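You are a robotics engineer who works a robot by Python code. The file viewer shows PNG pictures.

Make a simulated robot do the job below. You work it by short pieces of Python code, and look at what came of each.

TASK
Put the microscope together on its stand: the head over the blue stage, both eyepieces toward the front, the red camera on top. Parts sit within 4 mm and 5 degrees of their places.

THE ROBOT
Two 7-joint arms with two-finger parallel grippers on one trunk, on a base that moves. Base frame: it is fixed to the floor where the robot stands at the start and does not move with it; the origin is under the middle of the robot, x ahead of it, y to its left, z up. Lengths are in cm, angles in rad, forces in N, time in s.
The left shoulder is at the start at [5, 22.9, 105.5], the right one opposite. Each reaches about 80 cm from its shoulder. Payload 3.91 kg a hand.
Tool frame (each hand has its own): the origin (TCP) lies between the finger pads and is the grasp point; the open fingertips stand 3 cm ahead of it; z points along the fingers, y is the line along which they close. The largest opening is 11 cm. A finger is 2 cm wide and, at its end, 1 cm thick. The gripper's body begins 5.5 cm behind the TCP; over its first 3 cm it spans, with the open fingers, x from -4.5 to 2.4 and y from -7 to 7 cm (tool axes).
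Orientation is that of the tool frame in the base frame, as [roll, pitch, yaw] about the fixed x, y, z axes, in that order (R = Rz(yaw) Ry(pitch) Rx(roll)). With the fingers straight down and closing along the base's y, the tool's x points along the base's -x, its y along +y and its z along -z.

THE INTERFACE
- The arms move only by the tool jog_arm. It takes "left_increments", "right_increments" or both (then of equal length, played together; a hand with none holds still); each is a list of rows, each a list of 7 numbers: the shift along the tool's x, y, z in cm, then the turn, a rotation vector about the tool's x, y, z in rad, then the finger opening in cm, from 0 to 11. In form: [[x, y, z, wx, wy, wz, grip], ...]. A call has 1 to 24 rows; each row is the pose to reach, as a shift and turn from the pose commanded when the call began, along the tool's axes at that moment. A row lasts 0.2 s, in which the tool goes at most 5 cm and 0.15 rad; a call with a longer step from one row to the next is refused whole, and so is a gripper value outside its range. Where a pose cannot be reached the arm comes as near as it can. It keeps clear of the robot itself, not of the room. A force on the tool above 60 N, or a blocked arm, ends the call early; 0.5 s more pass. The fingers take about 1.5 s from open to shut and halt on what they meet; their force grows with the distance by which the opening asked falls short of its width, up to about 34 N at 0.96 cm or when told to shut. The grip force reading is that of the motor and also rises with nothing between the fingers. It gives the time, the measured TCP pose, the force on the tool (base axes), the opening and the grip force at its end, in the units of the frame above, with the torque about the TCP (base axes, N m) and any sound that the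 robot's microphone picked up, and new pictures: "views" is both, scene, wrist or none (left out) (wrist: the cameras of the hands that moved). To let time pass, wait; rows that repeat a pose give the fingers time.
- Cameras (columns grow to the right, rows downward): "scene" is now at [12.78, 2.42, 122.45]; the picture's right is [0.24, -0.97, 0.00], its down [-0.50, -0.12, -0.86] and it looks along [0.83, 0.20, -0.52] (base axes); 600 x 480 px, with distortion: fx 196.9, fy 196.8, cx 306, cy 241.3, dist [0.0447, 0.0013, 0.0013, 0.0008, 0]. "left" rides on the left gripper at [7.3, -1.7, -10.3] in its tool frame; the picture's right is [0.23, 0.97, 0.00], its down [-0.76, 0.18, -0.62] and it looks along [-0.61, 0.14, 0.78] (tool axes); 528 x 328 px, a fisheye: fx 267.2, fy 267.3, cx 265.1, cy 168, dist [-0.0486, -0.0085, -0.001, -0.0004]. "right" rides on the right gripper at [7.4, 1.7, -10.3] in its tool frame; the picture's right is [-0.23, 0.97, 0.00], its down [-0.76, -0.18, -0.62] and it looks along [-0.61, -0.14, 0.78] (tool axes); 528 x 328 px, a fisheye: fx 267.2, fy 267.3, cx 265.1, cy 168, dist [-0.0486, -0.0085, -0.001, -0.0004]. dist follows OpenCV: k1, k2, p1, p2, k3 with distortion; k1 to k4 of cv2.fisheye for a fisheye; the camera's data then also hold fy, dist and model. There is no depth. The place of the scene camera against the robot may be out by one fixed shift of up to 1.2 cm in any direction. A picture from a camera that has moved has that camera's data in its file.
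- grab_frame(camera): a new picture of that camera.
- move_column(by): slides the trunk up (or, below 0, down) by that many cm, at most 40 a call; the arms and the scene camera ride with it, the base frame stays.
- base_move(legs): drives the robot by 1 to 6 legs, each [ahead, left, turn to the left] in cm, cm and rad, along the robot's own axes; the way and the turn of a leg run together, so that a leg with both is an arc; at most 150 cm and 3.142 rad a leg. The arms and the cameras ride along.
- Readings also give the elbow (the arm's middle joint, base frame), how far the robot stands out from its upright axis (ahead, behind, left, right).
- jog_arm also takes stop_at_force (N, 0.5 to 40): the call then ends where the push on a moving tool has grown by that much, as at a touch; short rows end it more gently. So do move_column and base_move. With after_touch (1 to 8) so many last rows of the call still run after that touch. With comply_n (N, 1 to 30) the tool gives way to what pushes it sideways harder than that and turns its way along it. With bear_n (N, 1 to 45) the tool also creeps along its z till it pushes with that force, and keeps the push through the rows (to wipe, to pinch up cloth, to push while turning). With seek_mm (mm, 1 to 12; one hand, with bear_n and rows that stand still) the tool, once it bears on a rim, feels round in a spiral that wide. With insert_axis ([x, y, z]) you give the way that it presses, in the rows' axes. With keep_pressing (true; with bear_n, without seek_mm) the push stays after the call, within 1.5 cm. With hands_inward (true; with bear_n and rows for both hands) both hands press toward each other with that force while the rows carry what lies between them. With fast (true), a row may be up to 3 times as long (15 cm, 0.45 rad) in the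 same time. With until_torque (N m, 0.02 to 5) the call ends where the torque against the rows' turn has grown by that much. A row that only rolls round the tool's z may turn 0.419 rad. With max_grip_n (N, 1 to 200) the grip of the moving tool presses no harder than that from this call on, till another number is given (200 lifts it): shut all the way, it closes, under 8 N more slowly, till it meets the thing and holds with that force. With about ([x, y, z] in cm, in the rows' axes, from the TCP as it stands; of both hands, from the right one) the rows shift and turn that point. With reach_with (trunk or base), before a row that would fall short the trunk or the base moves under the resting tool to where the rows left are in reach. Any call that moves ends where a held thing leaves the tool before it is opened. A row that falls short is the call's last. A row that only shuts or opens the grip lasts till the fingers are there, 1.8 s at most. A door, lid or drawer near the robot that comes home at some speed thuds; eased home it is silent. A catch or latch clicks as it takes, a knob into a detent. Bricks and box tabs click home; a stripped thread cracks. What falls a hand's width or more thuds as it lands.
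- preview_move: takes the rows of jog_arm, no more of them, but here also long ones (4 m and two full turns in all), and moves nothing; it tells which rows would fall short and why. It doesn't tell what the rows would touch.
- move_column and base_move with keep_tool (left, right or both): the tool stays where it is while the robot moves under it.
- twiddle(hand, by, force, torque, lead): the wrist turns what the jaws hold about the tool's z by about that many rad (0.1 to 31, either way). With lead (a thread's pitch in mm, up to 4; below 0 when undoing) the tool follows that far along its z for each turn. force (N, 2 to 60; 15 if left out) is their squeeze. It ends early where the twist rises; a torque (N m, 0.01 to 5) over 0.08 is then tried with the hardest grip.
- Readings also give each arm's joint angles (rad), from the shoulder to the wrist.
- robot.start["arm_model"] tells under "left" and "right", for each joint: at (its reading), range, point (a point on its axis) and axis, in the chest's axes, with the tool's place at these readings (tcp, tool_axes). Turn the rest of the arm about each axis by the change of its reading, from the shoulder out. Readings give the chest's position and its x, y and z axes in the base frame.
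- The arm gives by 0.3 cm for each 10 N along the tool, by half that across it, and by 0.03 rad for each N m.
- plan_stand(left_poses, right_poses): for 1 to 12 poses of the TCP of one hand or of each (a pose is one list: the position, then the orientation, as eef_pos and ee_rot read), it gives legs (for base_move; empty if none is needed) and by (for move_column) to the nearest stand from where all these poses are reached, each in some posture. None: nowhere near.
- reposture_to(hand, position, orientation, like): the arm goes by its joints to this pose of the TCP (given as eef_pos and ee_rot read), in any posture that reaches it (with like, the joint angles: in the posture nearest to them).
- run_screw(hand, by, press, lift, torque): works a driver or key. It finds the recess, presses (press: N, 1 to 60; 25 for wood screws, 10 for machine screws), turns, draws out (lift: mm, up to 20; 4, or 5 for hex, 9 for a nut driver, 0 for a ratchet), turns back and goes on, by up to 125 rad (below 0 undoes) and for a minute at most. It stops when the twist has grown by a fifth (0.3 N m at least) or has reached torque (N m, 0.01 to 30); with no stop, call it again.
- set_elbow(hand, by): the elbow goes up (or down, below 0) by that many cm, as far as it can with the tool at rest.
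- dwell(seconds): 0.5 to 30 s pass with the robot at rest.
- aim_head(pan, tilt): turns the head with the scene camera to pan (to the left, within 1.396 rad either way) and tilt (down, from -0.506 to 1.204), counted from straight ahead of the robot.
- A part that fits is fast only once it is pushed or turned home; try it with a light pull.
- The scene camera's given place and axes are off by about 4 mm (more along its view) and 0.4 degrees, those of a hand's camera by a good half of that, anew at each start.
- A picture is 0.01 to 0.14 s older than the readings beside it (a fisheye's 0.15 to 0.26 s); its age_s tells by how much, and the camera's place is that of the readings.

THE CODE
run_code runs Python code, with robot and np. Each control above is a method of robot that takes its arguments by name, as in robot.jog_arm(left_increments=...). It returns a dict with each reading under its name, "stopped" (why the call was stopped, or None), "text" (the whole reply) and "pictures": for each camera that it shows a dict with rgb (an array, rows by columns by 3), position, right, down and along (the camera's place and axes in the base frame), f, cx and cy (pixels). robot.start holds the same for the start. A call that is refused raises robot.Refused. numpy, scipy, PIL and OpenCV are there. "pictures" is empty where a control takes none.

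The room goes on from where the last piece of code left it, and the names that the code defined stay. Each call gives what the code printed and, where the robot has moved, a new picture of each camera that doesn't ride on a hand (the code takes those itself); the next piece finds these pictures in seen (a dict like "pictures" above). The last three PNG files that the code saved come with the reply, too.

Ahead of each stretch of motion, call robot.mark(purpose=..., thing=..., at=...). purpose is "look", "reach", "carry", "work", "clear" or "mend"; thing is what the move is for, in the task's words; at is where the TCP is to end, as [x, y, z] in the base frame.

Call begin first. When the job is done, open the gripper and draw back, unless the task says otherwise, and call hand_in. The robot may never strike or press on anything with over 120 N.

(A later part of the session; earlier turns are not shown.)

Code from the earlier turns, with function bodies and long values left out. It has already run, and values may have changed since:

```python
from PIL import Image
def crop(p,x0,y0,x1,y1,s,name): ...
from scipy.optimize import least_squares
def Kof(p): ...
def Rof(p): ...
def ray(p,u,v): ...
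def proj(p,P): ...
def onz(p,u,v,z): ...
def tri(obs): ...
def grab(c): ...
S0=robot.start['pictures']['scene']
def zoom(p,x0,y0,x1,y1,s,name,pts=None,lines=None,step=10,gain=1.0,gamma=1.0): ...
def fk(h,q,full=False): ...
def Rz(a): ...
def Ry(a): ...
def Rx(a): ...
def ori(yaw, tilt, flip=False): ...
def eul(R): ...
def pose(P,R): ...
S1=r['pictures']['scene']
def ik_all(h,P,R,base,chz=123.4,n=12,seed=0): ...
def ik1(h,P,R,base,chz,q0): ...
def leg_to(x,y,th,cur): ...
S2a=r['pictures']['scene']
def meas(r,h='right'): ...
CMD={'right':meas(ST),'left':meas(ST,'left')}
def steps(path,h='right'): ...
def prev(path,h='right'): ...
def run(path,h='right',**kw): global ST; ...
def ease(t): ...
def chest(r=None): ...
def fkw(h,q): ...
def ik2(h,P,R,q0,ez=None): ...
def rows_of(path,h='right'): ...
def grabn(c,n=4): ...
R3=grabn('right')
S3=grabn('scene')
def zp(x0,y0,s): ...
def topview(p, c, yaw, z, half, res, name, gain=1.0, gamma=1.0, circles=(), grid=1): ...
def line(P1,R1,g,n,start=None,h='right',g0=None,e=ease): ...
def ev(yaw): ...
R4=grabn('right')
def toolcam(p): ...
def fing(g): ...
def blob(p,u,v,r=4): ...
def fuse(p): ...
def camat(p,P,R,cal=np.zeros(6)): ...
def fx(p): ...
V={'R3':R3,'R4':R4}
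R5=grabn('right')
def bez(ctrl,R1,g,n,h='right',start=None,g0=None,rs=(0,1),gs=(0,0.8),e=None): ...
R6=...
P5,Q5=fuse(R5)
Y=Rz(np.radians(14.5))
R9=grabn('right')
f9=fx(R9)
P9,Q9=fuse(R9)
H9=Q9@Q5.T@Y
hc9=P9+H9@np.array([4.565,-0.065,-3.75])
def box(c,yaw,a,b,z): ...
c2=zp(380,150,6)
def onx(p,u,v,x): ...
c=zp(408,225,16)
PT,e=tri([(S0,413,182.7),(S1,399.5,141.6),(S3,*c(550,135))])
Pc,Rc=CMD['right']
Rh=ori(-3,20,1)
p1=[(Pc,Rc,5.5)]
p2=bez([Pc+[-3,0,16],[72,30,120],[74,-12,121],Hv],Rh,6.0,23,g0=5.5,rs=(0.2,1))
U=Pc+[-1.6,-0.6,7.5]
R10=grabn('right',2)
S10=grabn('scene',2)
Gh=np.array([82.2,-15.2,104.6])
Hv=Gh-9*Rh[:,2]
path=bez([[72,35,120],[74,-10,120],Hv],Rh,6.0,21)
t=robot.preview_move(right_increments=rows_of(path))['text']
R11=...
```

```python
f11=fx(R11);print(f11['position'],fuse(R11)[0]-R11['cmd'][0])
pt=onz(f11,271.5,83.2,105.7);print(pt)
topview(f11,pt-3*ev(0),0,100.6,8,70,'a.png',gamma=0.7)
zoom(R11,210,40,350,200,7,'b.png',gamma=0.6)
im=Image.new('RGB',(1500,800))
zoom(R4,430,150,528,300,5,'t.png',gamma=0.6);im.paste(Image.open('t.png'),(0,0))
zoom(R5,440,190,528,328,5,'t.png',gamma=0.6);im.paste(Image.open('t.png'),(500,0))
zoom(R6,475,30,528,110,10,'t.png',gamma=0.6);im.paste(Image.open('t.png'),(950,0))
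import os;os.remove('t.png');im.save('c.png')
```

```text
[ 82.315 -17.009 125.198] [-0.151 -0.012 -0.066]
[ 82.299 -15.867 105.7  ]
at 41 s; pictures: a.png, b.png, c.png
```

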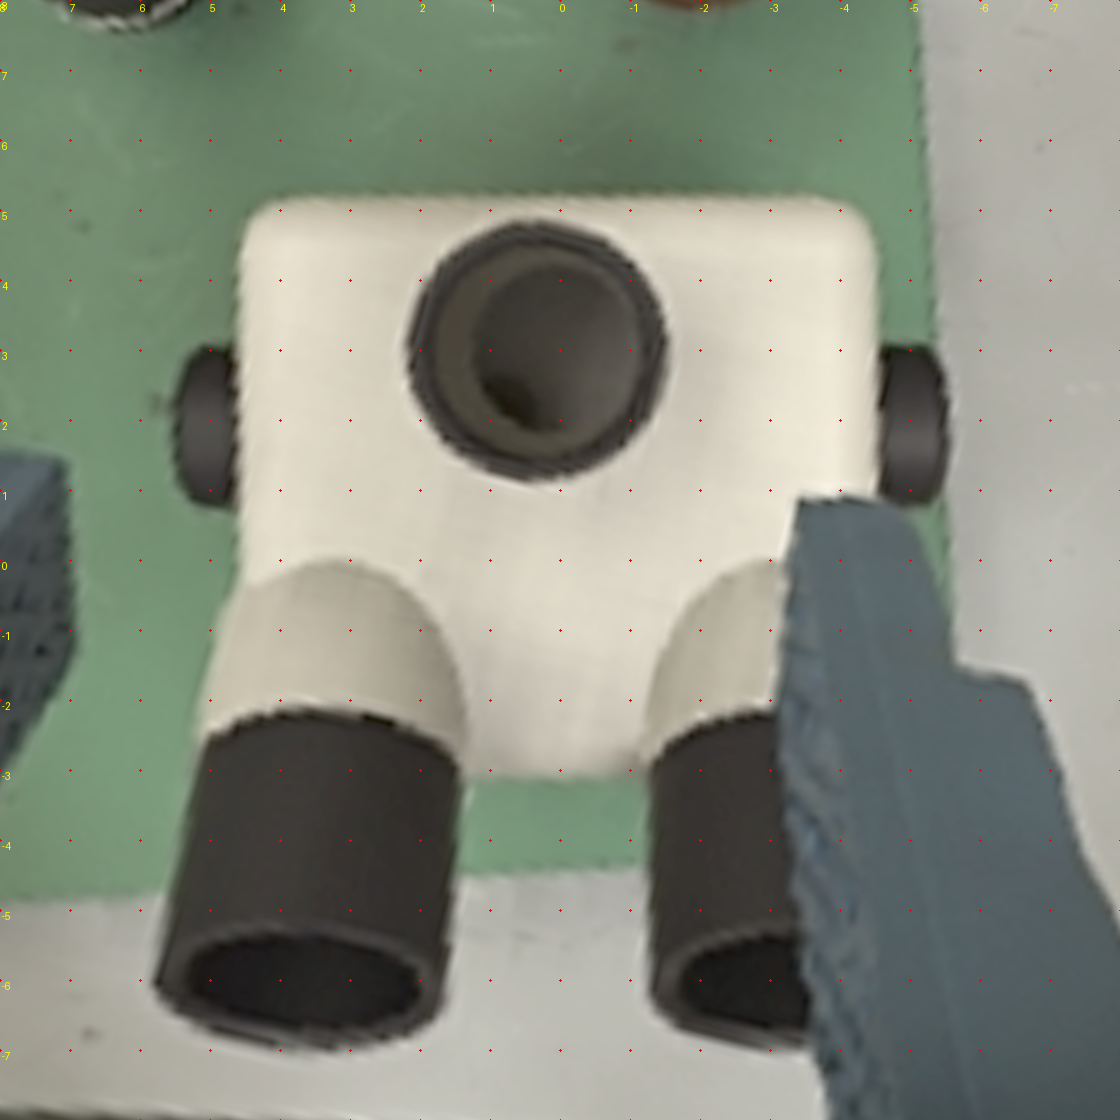

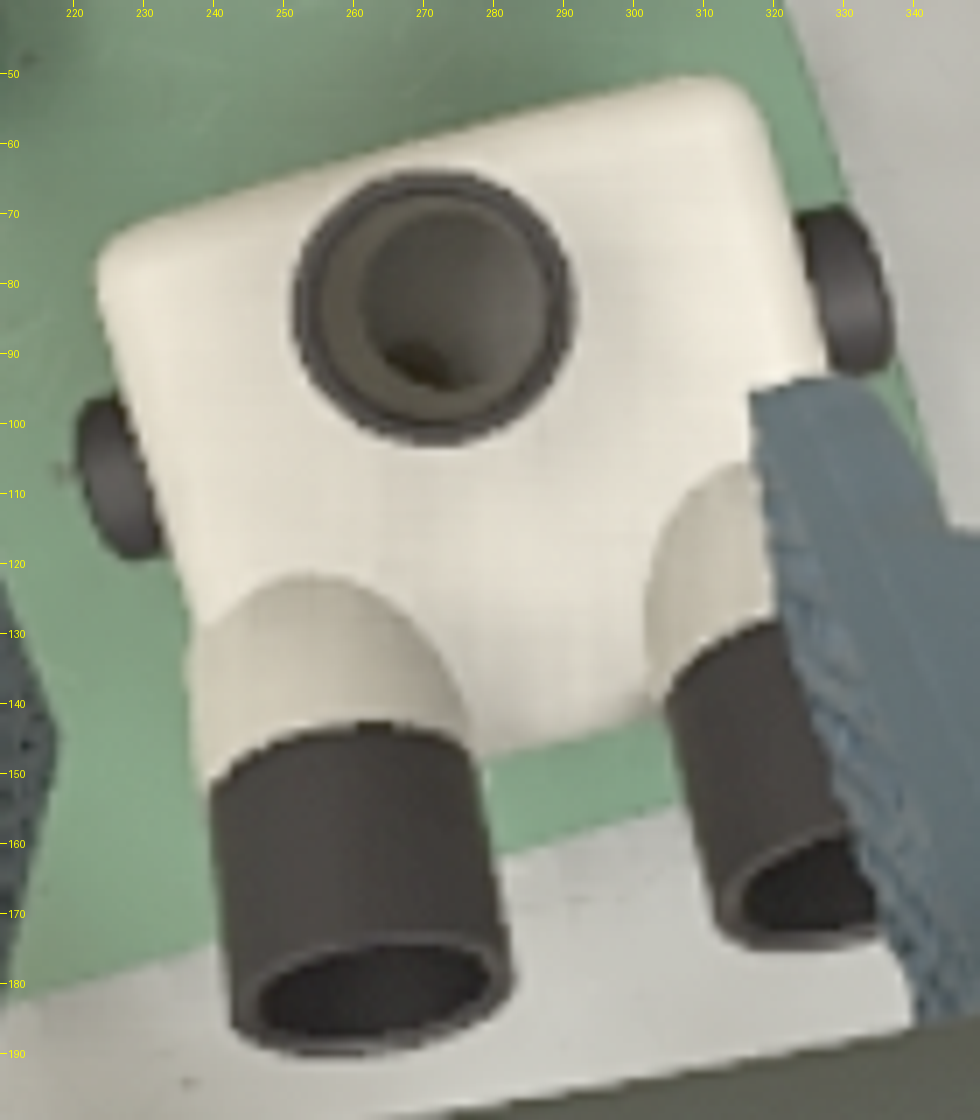

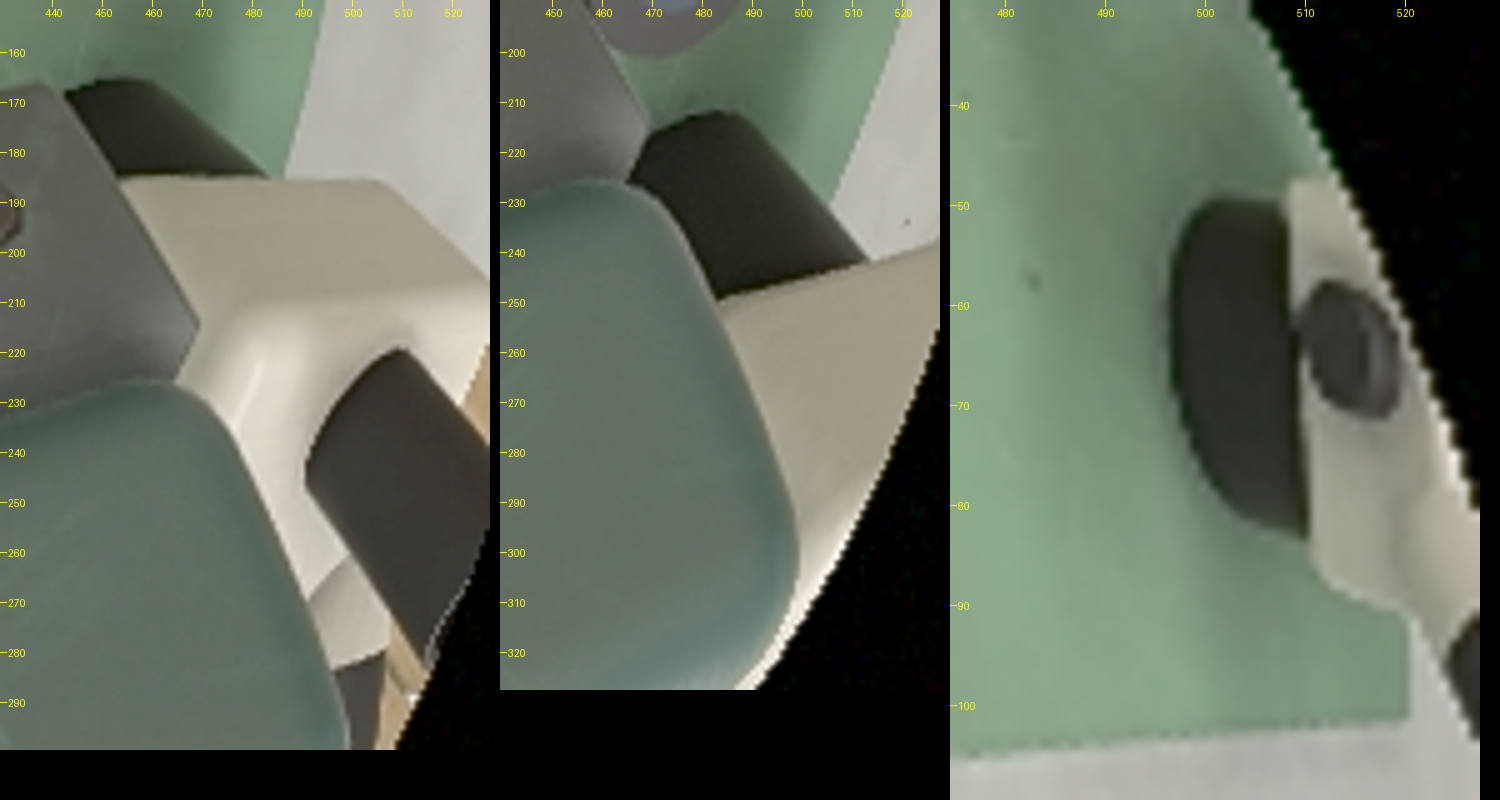

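```python
from scipy.ndimage import map_coordinates, gaussian_filter1d
def edge(p,a,b,sign=0):
    a=np.array(a,float);b=np.array(b,float);n=int(np.linalg.norm(b-a)*10)+1;t=np.linspace(0,1,n)[:,None];q=a+(b-a)*t
    v=np.stack([map_coordinates(p['rgb'][...,k].astype(float),[q[:,1],q[:,0]],order=1,mode='nearest') for k in range(3)],1)
    g=gaussian_filter1d(v,6,axis=0,order=1,mode='nearest');s=np.linalg.norm(g,axis=1) if sign==0 else sign*g.sum(1)
    return q[s.argmax()]
def tangent(p,uv):
    o,d=ray(p,*uv);d=d[:2]/np.linalg.norm(d[:2]);return o[:2],np.array([-d[1],d[0]])
f4,f5,f6=fx(R4),fx(R5),fx(R6)
TL=[('R4',f4,edge(R4,(467,178),(473,171))),('R4',f4,edge(R4,(473,182),(479,176))),('R5',f5,edge(R5,(495,227),(502,221))),('R5',f5,edge(R5,(502,236),(509,231))),('R6',f6,edge(R6,(505,46),(505,53))),('R6',f6,edge(R6,(507.5,79),(506.5,86))),
('S1',S1,edge(S1,(373,178.5),(379,180))),('S1',S1,edge(S1,(393,181),(399,183.5))),('S0',S0,edge(S0,(388,220),(395,222))),('S0',S0,edge(S0,(412,223),(419,226))),('S3',S3,edge(S3,(415,263.5),(420.5,265.5)))]
for n,p,uv in TL:
    o,nn=tangent(p,uv);print(n,uv,nn,'signed dist of tube axis',(pt[:2]-o)@nn)
TT=[('R4',f4,edge(R4,(497,262),(504,257))),('R4',f4,edge(R4,(515,230),(521,225))),('S1',S1,edge(S1,(389.5,147),(396,149))),('S1',S1,edge(S1,(398,148),(405,150))),('S0',S0,edge(S0,(403,186),(410,187.5))),('S0',S0,edge(S0,(413,187),(420,189))),('S3',S3,edge(S3,(432,234.5),(438,237))),('S3',S3,edge(S3,(442,237),(448,240)))]
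for n,p,uv in TT:
    o,nn=tangent(p,uv);print('tube',n,uv,nn,(pt[:2]-o)@nn)
for n,p,uv in [('body rear R6',f6,(510,47.6)),('knob R6',f6,(512.8,63.6)),('body front R6',f6,(516,89.8))]:
    o,nn=tangent(p,uv);print(n,nn,(pt[:2]+[0,4.5]-o)@nn)
print('spot',tri([(fx(R3),*blob(R3,294,94)),(f4,*blob(R4,323.5,75.5)),(f5,*blob(R5,344.5,112.7,6)),(f11,*blob(R11,155.5,56.7,3))]))
```

```text
R4 [470.391 174.043] [ 0.921 -0.39 ] signed dist of tube axis -1.826158516447018
R4 [476.357 178.643] [ 0.922 -0.388] signed dist of tube axis -1.866989862189154
R5 [498.652 223.87 ] [ 0.894 -0.448] signed dist of tube axis -1.7628686031125969
R5 [506.477 232.802] [ 0.895 -0.447] signed dist of tube axis -1.783089919876574
R6 [505.   49.5] [0.998 0.064] signed dist of tube axis -1.7967562466561138
R6 [507.014  82.4  ] [ 0.996 -0.086] signed dist of tube axis 5.655908619588299
S1 [376.049 179.262] [0.185 0.983] signed dist of tube axis -4.071369974719276
S1 [396.6 182.5] [0.285 0.958] signed dist of tube axis 3.480571225001966
S0 [391.5 221. ] [0.199 0.98 ] signed dist of tube axis -4.098827206605896
S0 [415.684 224.579] [0.301 0.954] signed dist of tube axis 3.5016315500593125
S3 [417.655 264.466] [0.556 0.831] signed dist of tube axis -3.558786135962026
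tube R4 [499.605 260.14 ] [ 0.847 -0.531] 1.629147591938951
tube R4 [518.154 227.372] [ 0.913 -0.408] -1.3933349769186598
tube S1 [392.654 147.971] [0.211 0.978] -2.1309646872469123
tube S1 [401.694 149.056] [0.249 0.969] 0.7250812986482017
tube S0 [406.648 186.782] [0.224 0.975] -2.258642659577052
tube S0 [417.083 188.167] [0.264 0.965] 0.7208389428461642
tube S3 [434.585 235.577] [0.57  0.822] -2.370595177274736
tube S3 [445.134 238.567] [0.604 0.797] 0.5277963185543835
body rear R6 [0.997 0.077] -2.0834638623128527
knob R6 [1.    0.007] 1.0903177498839765
body front R6 [ 0.994 -0.105] 6.143070138608133
spot (array([91.066, -0.286, 90.35 ]), [array([1.2, 0.3]), array([0.5, 0.1]), array([-1.1, -2.5]), array([-0.5,  1.3])])
at 41 s; pictures: none, as the robot has not moved
```

```python
o,d=ray(f4,510.5,219.5);s=((pt[:2]-o[:2])@d[:2])/(d[:2]@d[:2]);zb=(o+s*d)[2];print('body top',zb)
Rh=ori(0.2,20,1);Gh=np.array([81.68,-15.87,max(zb,100.6)+3.85])-np.array([-0.1,-0.02,-0.05])
path=bez([Gh-4*Rh[:,2],Gh],Rh,4.8,7,gs=(0.4,1))+[(Gh,Rh,0.)]
r=run(path);R12=grabn('right');V['R12']=R12;zoom(R12,0,0,528,328,2.5,'a.png',step=20,gamma=0.7)
```

```text
body top 100.77358679169
stopped: None | meas-cmd [-0.25   0.32  -0.214] [ 0.139  0.52  -0.207]
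time: 43.7
right_eef_pos: [81.53, -15.53, 104.46]
right_ee_rot: [-3.139, -0.34, -0.001]
right_contact_force: [1.1, 3.5, 0.3]
right_ft_torque: [0.09, -0.04, 0.0]
right_finger_gap: 3.01
right_grasp_force: 34.5
right_joint angles: [1.777, 2.299, -1.604, 1.436, -1.747, 1.332, 0.079]
right_elbow: [45.29, -16.1, 119.95]
right joints allow a turn about the tool's z of: [2.967, -2.967]
robot x, y, heading: [14.72, 22.39, 0.945]
chest position: [14.85, 22.86, 123.63]
at 44 s; pictures: scene, a.png
```

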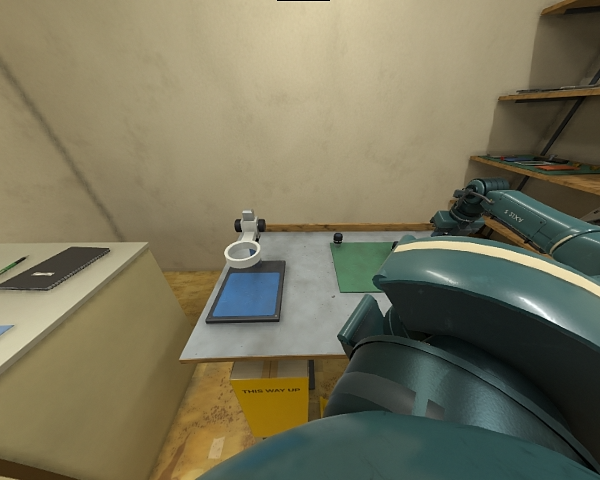

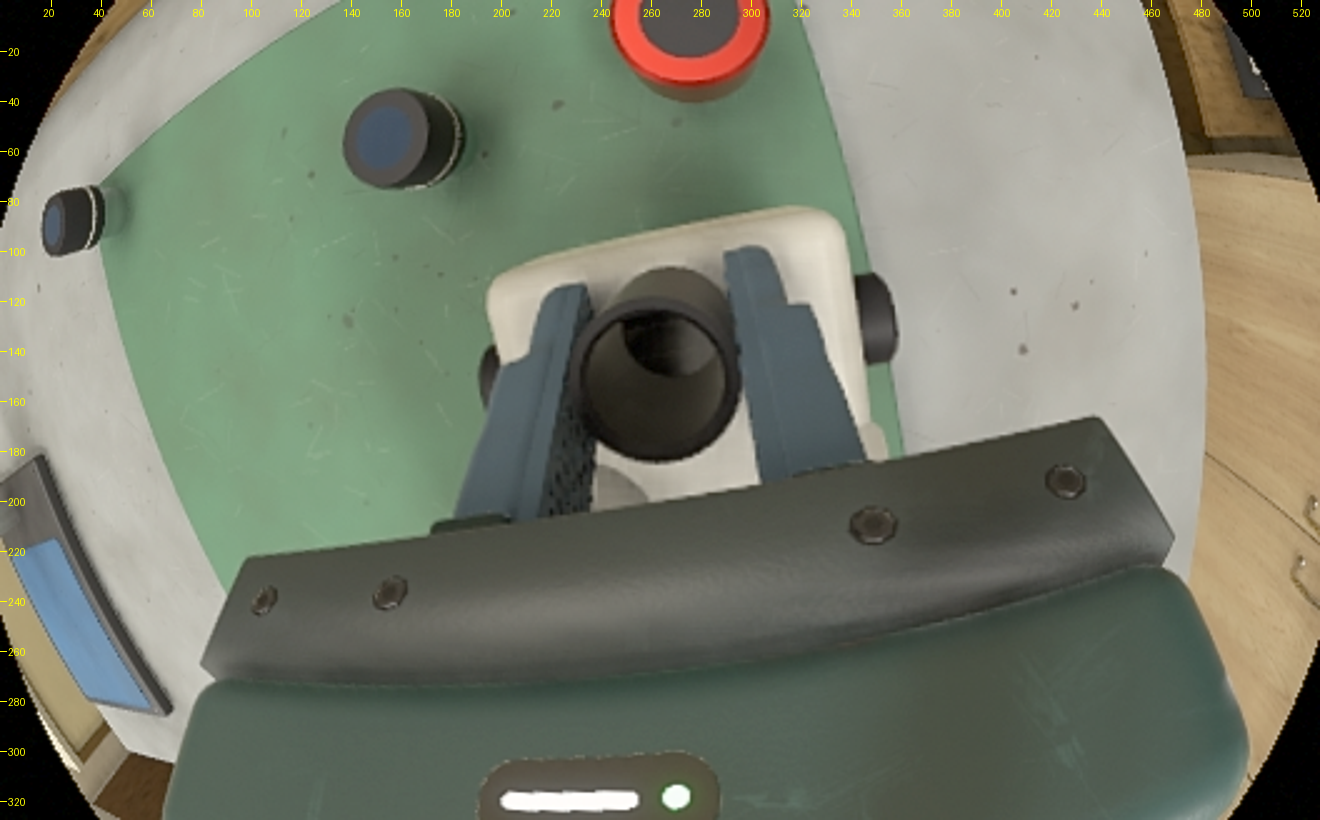

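```python
def basis(n):
    n=np.array(n,float);n/=np.linalg.norm(n);y=np.cross(n,[1,0,0]) if abs(n[0])<0.95 else np.cross(n,[0,0,-1.]);y/=np.linalg.norm(y);return np.cross(y,n),y,n
def circ(c,n,r,ang=np.arange(0,361,6)):
    x,y,n=basis(n);a=np.radians(ang)[:,None];return np.array(c)+r*(np.cos(a)*x+np.sin(a)*y)
def onpl(p,uv,c,n): o,d=ray(p,*uv);return o+d*((np.array(c)-o)@n)/(d@n)
def fitcirc(p,c,n,r,ang,w=0.25,sign=0,rfix=False,it=2):
    x,y,n=basis(n);c=np.array(c,float)
    for k in range(it):
        A=proj(p,circ(c,n,r-w,ang));B=proj(p,circ(c,n,r+w,ang));uv=np.array([edge(p,a,b,sign) for a,b in zip(A,B)])
        Q=np.array([onpl(p,u,c,n) for u in uv])-c;q=np.stack([Q@x,Q@y],1)
        s=least_squares(lambda t:np.hypot(*(q-t[:2]).T)-(r if rfix else t[2]),[0,0,r],loss='cauchy',f_scale=0.02)
        c=c+s.x[0]*x+s.x[1]*y;r=r if rfix else s.x[2];w*=0.6
    return c,r,np.median(np.abs(s.fun)),uv
Z=np.array([0,0,1.])
f12=fx(R12);P12,Q12=fuse(R12);f10=fx(R10)
c,rr,e,uv=fitcirc(f11,pt,Z,1.48,np.arange(0,360,10),sign=1);print('R11',c,rr,e,'z for r=1.5',f11['position'][2]-(f11['position'][2]-c[2])*1.5/rr)
c,rr,e,uv=fitcirc(f12,onz(f12,263.5,151.5,105.5),Z,1.5,np.r_[70:250:6],w=0.12,sign=1);print('R12',c,rr,e,'z for r=1.5',f12['position'][2]-(f12['position'][2]-c[2])*1.5/rr,P12)
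c12=c
zoom(R12,180,70,370,210,6,'a.png',gamma=0.6,pts=uv,lines=[proj(f12,circ([c[0],c[1],100.7],Z,1.5,np.arange(-60,61,5)))])
topview(f12,c,0,100.2,6,80,'b.png',gamma=0.7)
c,rr,e,uv=fitcirc(f10,[68.7,44.85,107.55],Z,4.7,np.r_[30:110:5,262:290:5,310:335:5],w=0.25,sign=-1);print('ring',c,rr,e)
print(fitcirc(fx(R3),[83,2.8,93.1],Z,4.7,np.r_[45:345:5],w=0.3,sign=-1)[:3], 'hole',P5+Y@[4.565,-0.065,0])
topview(f10,[68.7,44.85,107.55]+4*ev(3.9),3.9,107.55,9,55,'c.png',circles=[(-4,0,4.75),(-4,0,3.85)])
```

```text
R11 [ 82.29  -15.846 105.7  ] 1.4807682005588294 0.008499037740134496 z for r=1.5 105.4467617415578
R12 [ 82.045 -15.569 105.5  ] 1.507709176617322 0.00781988887588736 z for r=1.5 105.55718209741454 [ 81.526 -15.528 104.497]
ring [ 68.647  44.937 107.55 ] 4.67755581952646 0.021039787130811227
(array([82.814,  2.725, 93.1  ]), np.float64(4.752215018665265), np.float64(0.012587374184127142)) hole [93.708  5.293 94.387]
at 44 s; pictures: a.png, b.png, c.png
```

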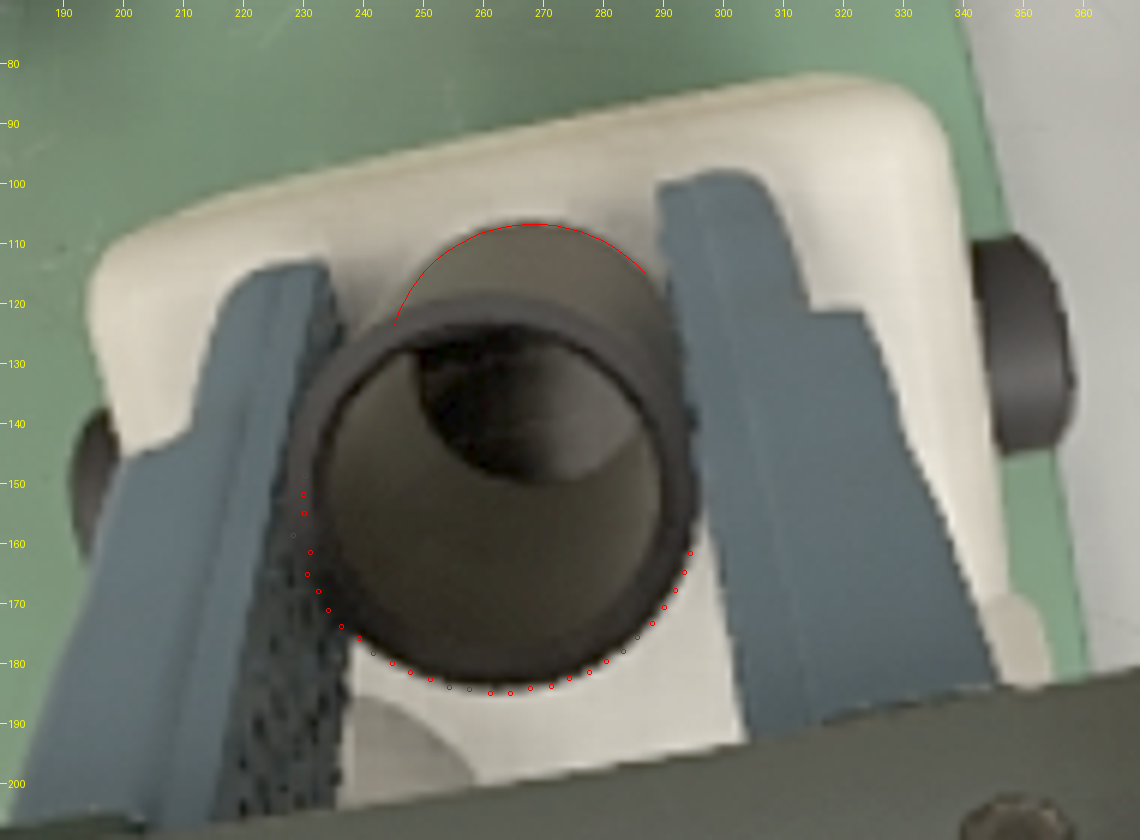

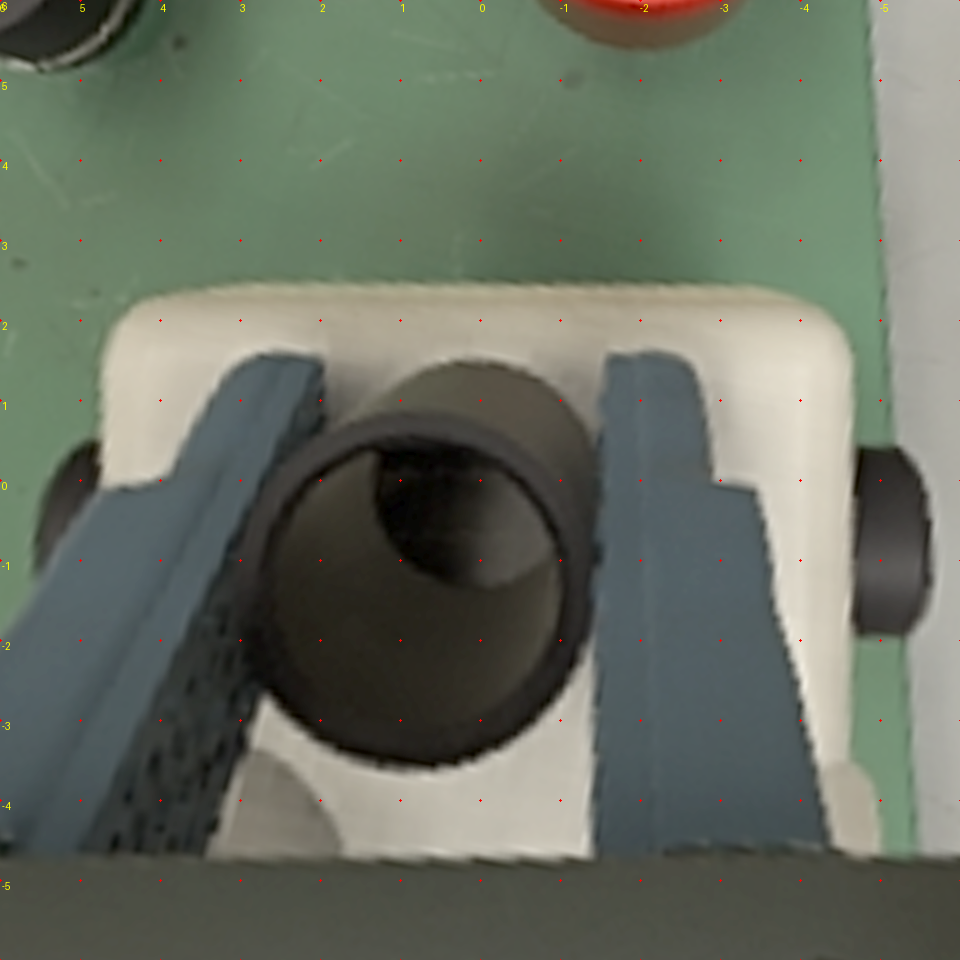

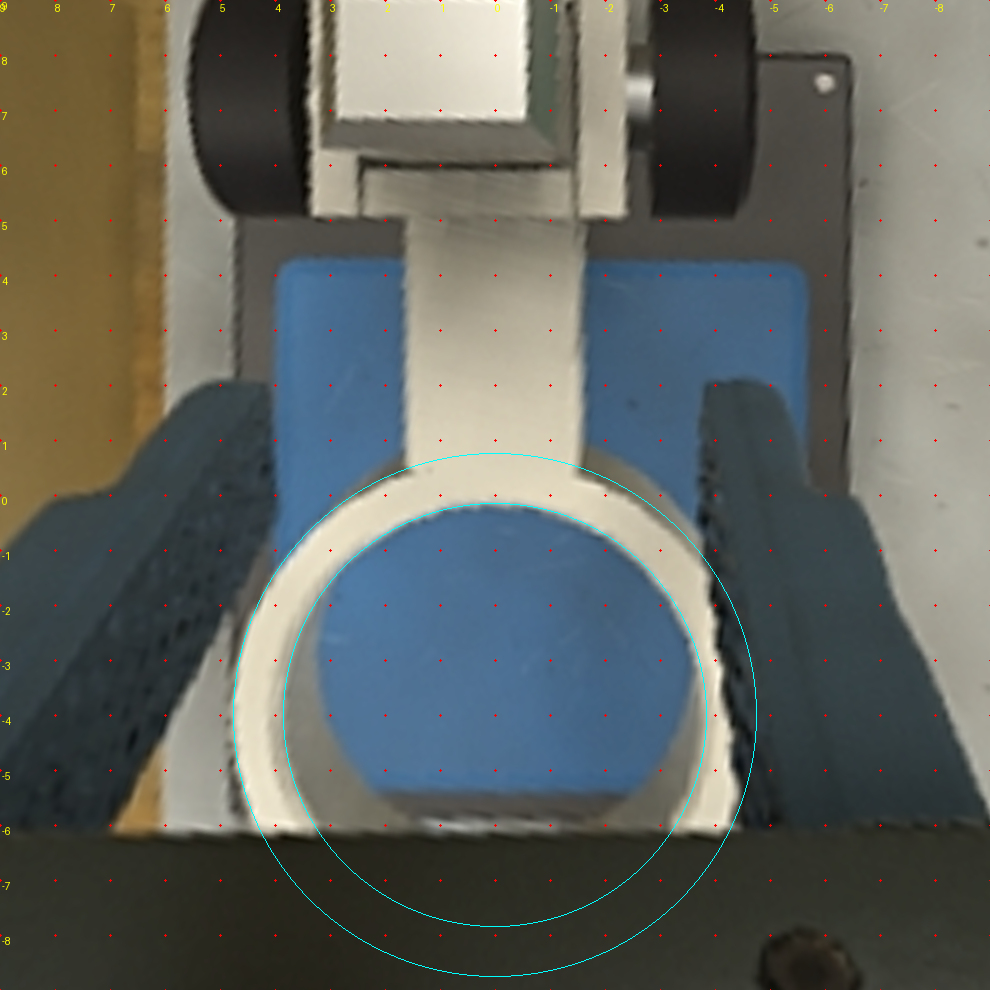

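```python
Rh2=Rz(np.radians(4.3))@Q12;Eh=np.array([70.08,45.08,122.6])-np.array([0.08,-0.12,0.1])
Pc,Rc=CMD['right']
path=bez([Pc+[-0.1,0.3,14],[72,5,124],[70,40,125.5],Eh],Rh2,0.,24,rs=(0.15,0.9),e=lambda t:0.15*t+0.85*ease(t))
t=robot.preview_move(right_increments=rows_of(path))['text'];print(t,steps(path));print(np.array([p[0] for p in path])[::2])
if t.startswith('every') and steps(path)[0]<5:
    robot.mark(purpose='carry',thing='microscope head',at=[70.1,45.1,116.5])
    r=run(path);R13=grabn('right');V['R13']=R13;S13=grabn('scene');zoom(R13,0,0,528,328,2.5,'a.png',step=20,gamma=0.7);zoom(S13,185,165,285,280,9,'b.png',gamma=0.7)
```

```text
every row is in reach (np.float64(4.152948815962278), 0.005038396747498373)
[[ 81.764 -15.812 105.412]
 [ 81.477 -15.141 108.448]
 [ 80.458 -12.519 112.535]
 [ 78.785  -7.544 116.235]
 [ 76.891  -0.899 119.071]
 [ 75.064   6.715 121.123]
 [ 73.458  14.74  122.53 ]
 [ 72.15   22.685 123.398]
 [ 71.17   30.087 123.803]
 [ 70.511  36.497 123.8  ]
 [ 70.143  41.464 123.437]
 [ 70.009  44.525 122.8  ]]
stopped: None | meas-cmd [ 0.17  0.06 -0.03] [ 0.164  0.296 -0.208]
time: 50.0
right_eef_pos: [70.17, 45.26, 122.47]
right_ee_rot: [-3.136, -0.335, 0.07]
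right_contact_force: [-0.8, 0.2, -10.5]
right_ft_torque: [0.1, -0.03, 0.02]
right_finger_gap: 3.01
right_grasp_force: 33.7
right_joint angles: [-0.66, 2.41, 0.806, 1.621, -1.279, 1.466, 1.511]
right_elbow: [61.33, 14.98, 141.57]
right joints allow a turn about the tool's z of: [1.571, -4.538]
robot x, y, heading: [14.72, 22.38, 0.945]
chest position: [15.05, 22.91, 123.34]
at 50 s; pictures: scene, a.png, b.png
```

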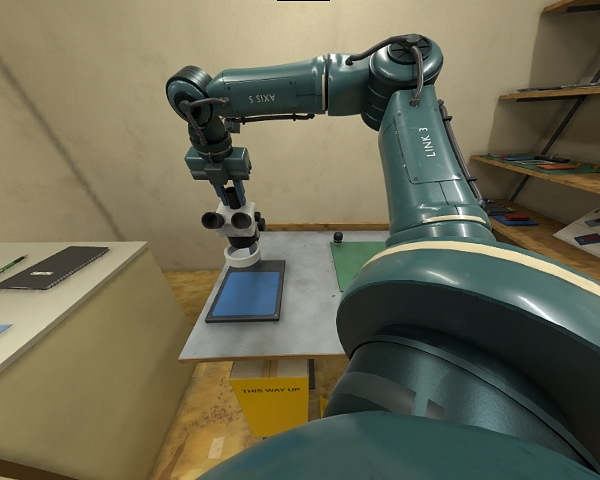

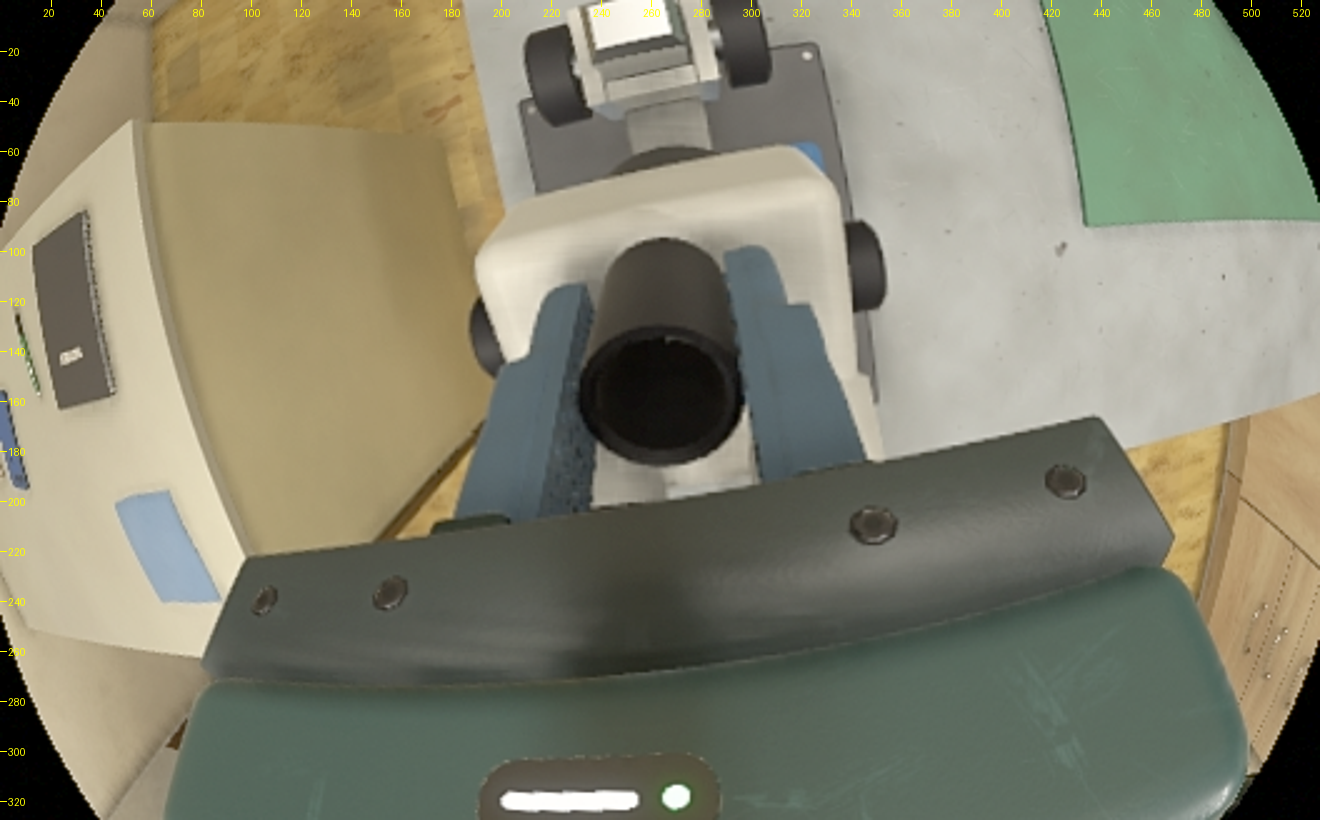

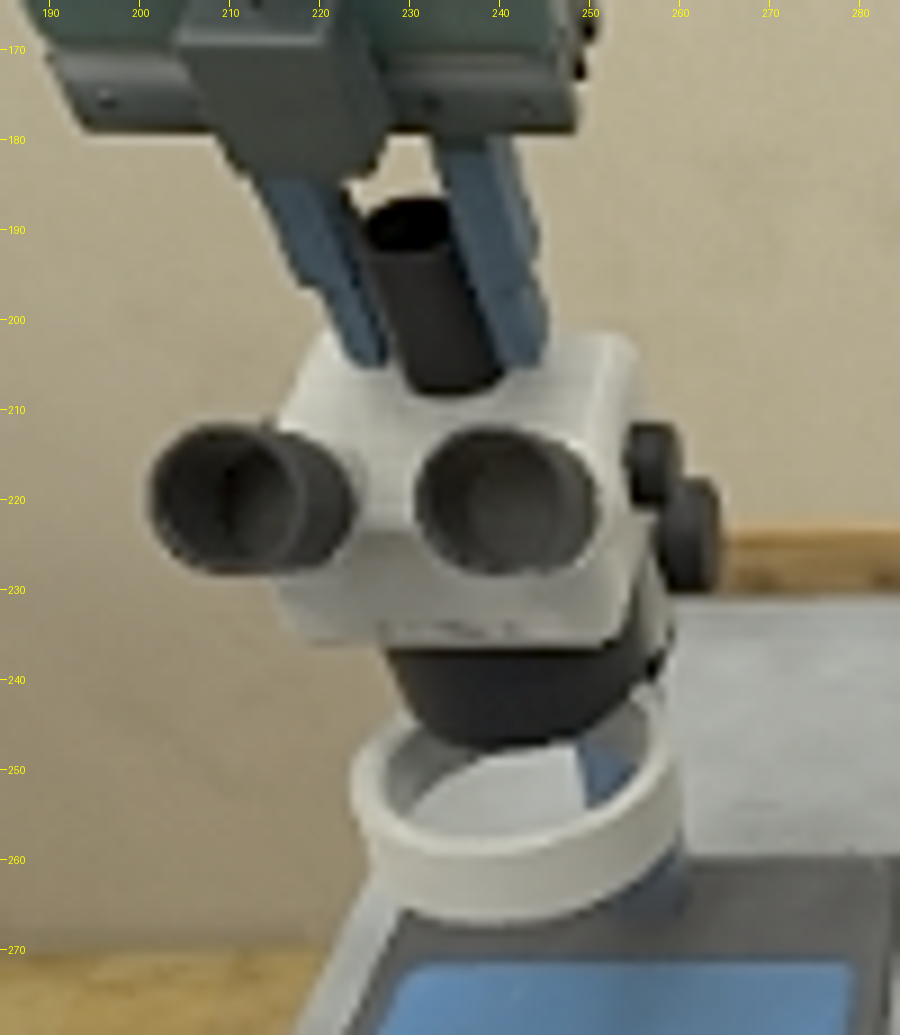

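```python
# head frame: origin at top-tube top centre, x to the rear, z up
H12=(np.array([82.057,-15.577,105.557]),Rz(np.radians(-0.4)))
HT0=(Q12.T@(H12[0]-P12),Q12.T@H12[1])
def headpose(p,t):
    P,Q=fuse(p);R=Q@HT0[1];return P+Q@HT0[0]+R@np.array([t[0],0,t[1]]),R@Ry(-np.radians(t[2]))@Rx(np.radians(t[3]))@Rz(np.radians(t[4]))
BR=3.76;BD=1.95;BH=14.9
def hfeat():
    F=[]
    for c,r,ang,sg in [([0,0,0],1.5,np.r_[130:250:6],1),([0,0,-4.86],1.5,np.r_[-55:60:6],1),([-BD,0,-BH],BR,np.r_[-21:25:3],1)]:
        F.append((circ(c,Z,r,ang),circ(c,Z,r+0.1,ang),sg))
    for sy in(-1,1):
        a=np.array([[x,sy*4.6,-5.6] for x in np.r_[0.4:1.3:0.2]]);F.append((a,a+[0,sy*.1,0],0))
    return F
def fithead(p,t0,ws=(7,4,2.5)):
    f=fx(p);t=np.array(t0,float);F=hfeat()[:3]
    for w in ws:
        o,R=headpose(p,t);E=[]
        for A,Bq,sg in F:
            a=proj(f,A@R.T+o);n=proj(f,Bq@R.T+o)-a;n/=np.linalg.norm(n,axis=1)[:,None]
            E.append((A,np.array([edge(p,u-w*m,u+w*m,sg) for u,m in zip(a,n)]),n))
        def res(t):
            o,R=headpose(p,t);return np.concatenate([((proj(f,A@R.T+o)-e)*n).sum(1) for A,e,n in E]+[[t[3]*.5,t[4]*3]])
        s=least_squares(res,t,loss='cauchy',f_scale=0.5);t=s.x
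    return t,np.median(np.abs(s.fun)),np.vstack([e for A,e,n in E])
t13,e,uv=fithead(R13,[-0.3,0,12,0,0]);print(t13,e)
def headlines(o,R): return [l@R.T+o for l in [circ([0,0,0],Z,1.5),circ([0,0,-4.86],Z,1.5,np.r_[-70:71:5]),circ([-BD,0,-BH],Z,BR)]]
o,R=headpose(R13,t13);print(o,np.degrees(eul(R)),'barrel bottom',o+R@[-BD,0,-BH])
RC=np.array([68.65,44.92,107.5]);f13=fx(R13)
ringl=[circ(RC,Z,3.85),box([79.75,45.6],3.9,4.0,4.8,111.05),box([79.73,45.6],3.9,2.2,3.0,113.75)]
zoom(R13,180,0,370,200,6,'a.png',gamma=0.6,lines=[proj(f13,l) for l in headlines(o,R)+ringl[1:]])
for S in(S10,S13):print('scene ring',fitcirc(S,RC+[0.3,0.4,0],Z,4.7,np.r_[70:135:5,250:275:5] if S is S13 else np.r_[25:135:5,250:320:5],w=0.5,sign=-1,rfix=True)[:3])
zoom(S13,185,165,285,280,9,'b.png',gamma=0.7,lines=[proj(S13,l) for l in headlines(o,R)+ringl[:1]])
topview(f13,o,3.9,(o+R@[2.1,0,-10])[2],7,70,'c.png',gamma=0.7)
```

```text
[-0.455 -0.381 15.373  0.608 -0.007] 0.10971544177702022
[ 70.237  45.316 123.147] [  0.776 -15.066   3.69 ] barrel bottom [ 72.209  45.645 108.254]
scene ring (array([ 69.593,  45.195, 107.5  ]), 4.7, np.float64(0.032181279344206004))
scene ring (array([ 69.414,  45.164, 107.5  ]), 4.7, np.float64(0.03345010000318949))
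at 50 s; pictures: a.png, b.png, c.png
```

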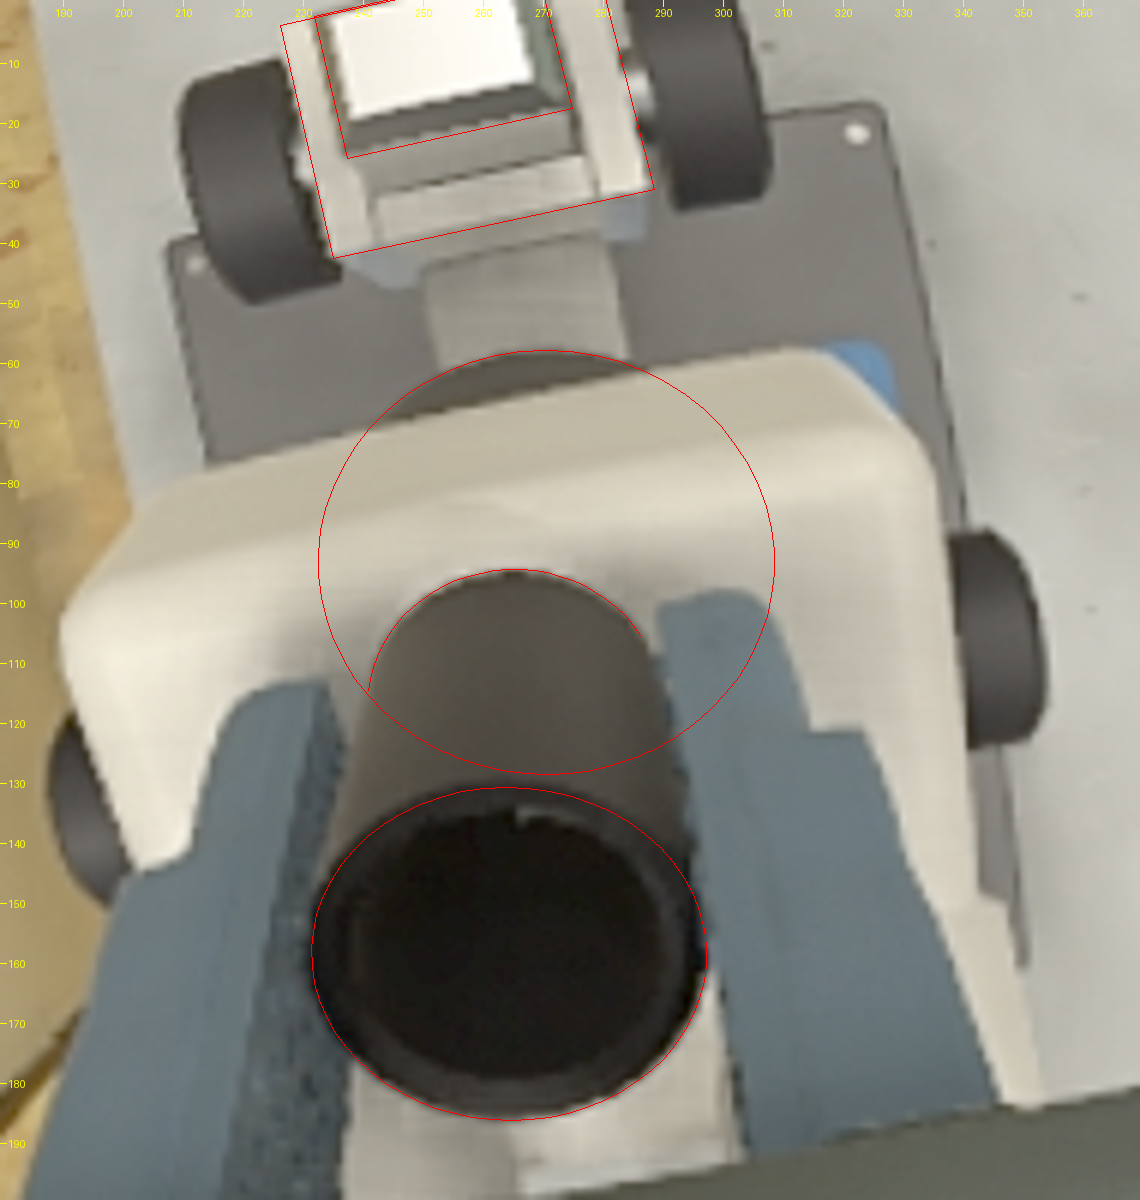

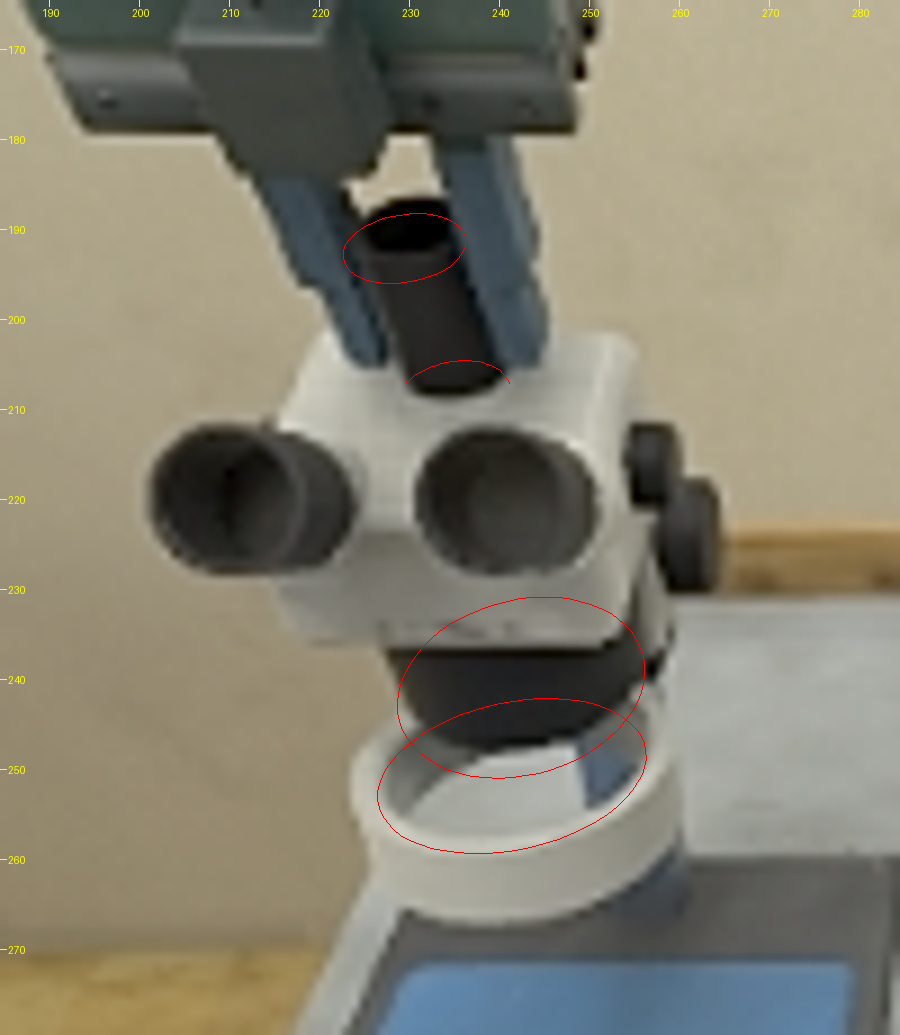

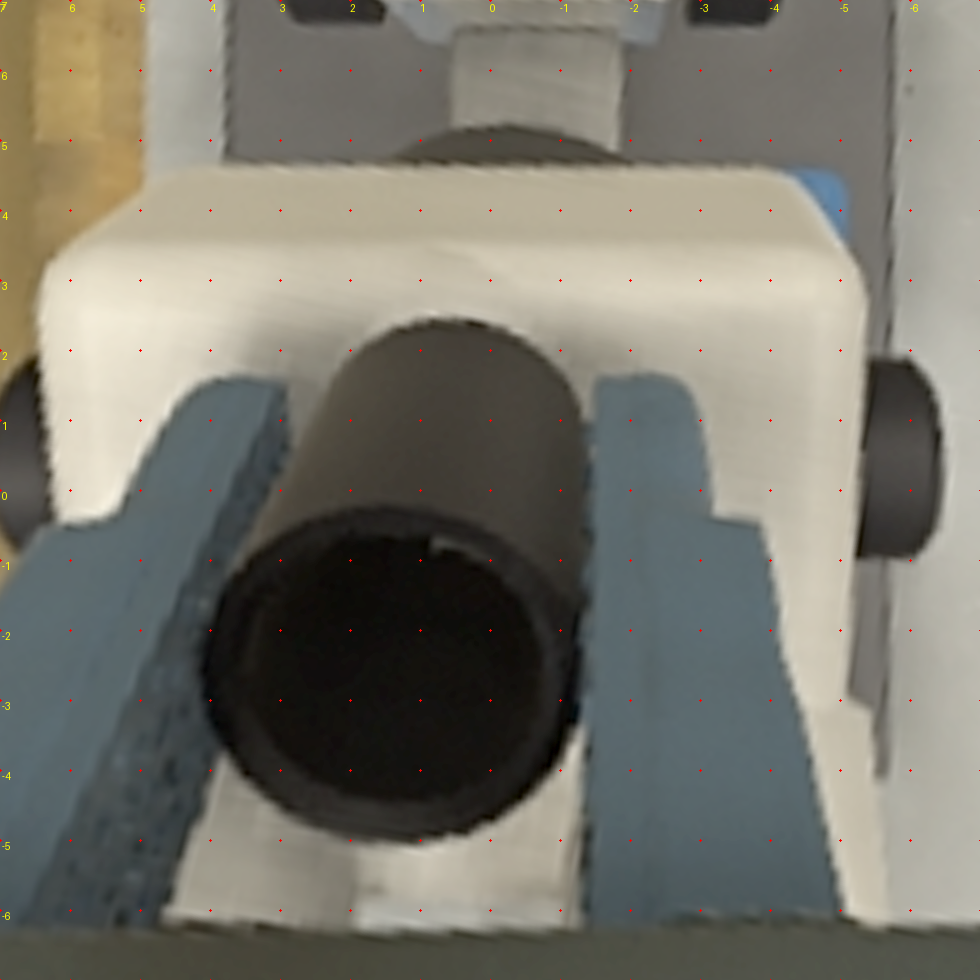

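```python
o,R=headpose(R13,t13);piv=o+R@[0,0,-1.7]
Rt=Rz(np.radians(3.9));D=Rt@R.T
pt_=np.array([RC[0],RC[1],piv[2]+0.15])+BD*ev(3.9)
Pc,Rc=CMD['right'];Pn=pt_+D@(Pc-piv);Rn=D@Rc
path=line(Pn,Rn,0.,7)
t=robot.preview_move(right_increments=rows_of(path))['text'];print(t,Pn-Pc)
if t.startswith('every'):
    robot.mark(purpose='mend',thing='microscope head',at=Pn.tolist())
    r=run(path,views='wrist');Ra=dict(r['pictures']['right']);Ra['tcp']=meas(r)
    R14=grabn('right',2);V['R14']=R14;S14=grabn('scene',2)
    print(fithead(Ra,t13,ws=(12,7,4,2.5))[:2])
    t14,e,uv=fithead(R14,t13,ws=(12,7,4,2.5));print(t14,e)
    o,R=headpose(R14,t14);print(o,np.degrees(eul(R)),'barrel bottom',o+R@[-BD,0,-BH])
    zoom(R14,180,0,370,200,6,'a.png',gamma=0.6,lines=[proj(fx(R14),l) for l in headlines(o,R)+ringl[1:]])
    zoom(S14,185,165,285,280,9,'b.png',gamma=0.7)
```

```text
every row is in reach [ 0.2   -0.282  0.296]
stopped: None | meas-cmd [ 0.11   0.042 -0.186] [ 0.27   0.3   -0.259]
time: 51.6
right_eef_pos: [70.31, 44.96, 122.61]
right_ee_rot: [3.138, -0.072, 0.074]
right_contact_force: [-0.2, 0.5, -10.7]
right_ft_torque: [0.15, -0.06, 0.01]
right_finger_gap: 3.02
right_grasp_force: 33.8
right_joint angles: [-0.733, 2.398, 0.852, 1.426, -1.059, 1.574, 1.337]
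right_elbow: [62.43, 15.67, 140.05]
right joints allow a turn about the tool's z of: [1.745, -4.363]
robot x, y, heading: [14.72, 22.38, 0.945]
chest position: [15.05, 22.91, 123.34]
(array([-0.273,  0.023, 18.806,  0.122,  0.039]), np.float64(0.3030989686554527))
[-0.271  0.028 18.786  0.139  0.04 ] 0.28686480655220326
[ 70.851  45.016 123.612] [-0.302 -3.421  3.943] barrel bottom [ 69.801  44.865 108.622]
at 52 s; pictures: scene, a.png, b.png
```

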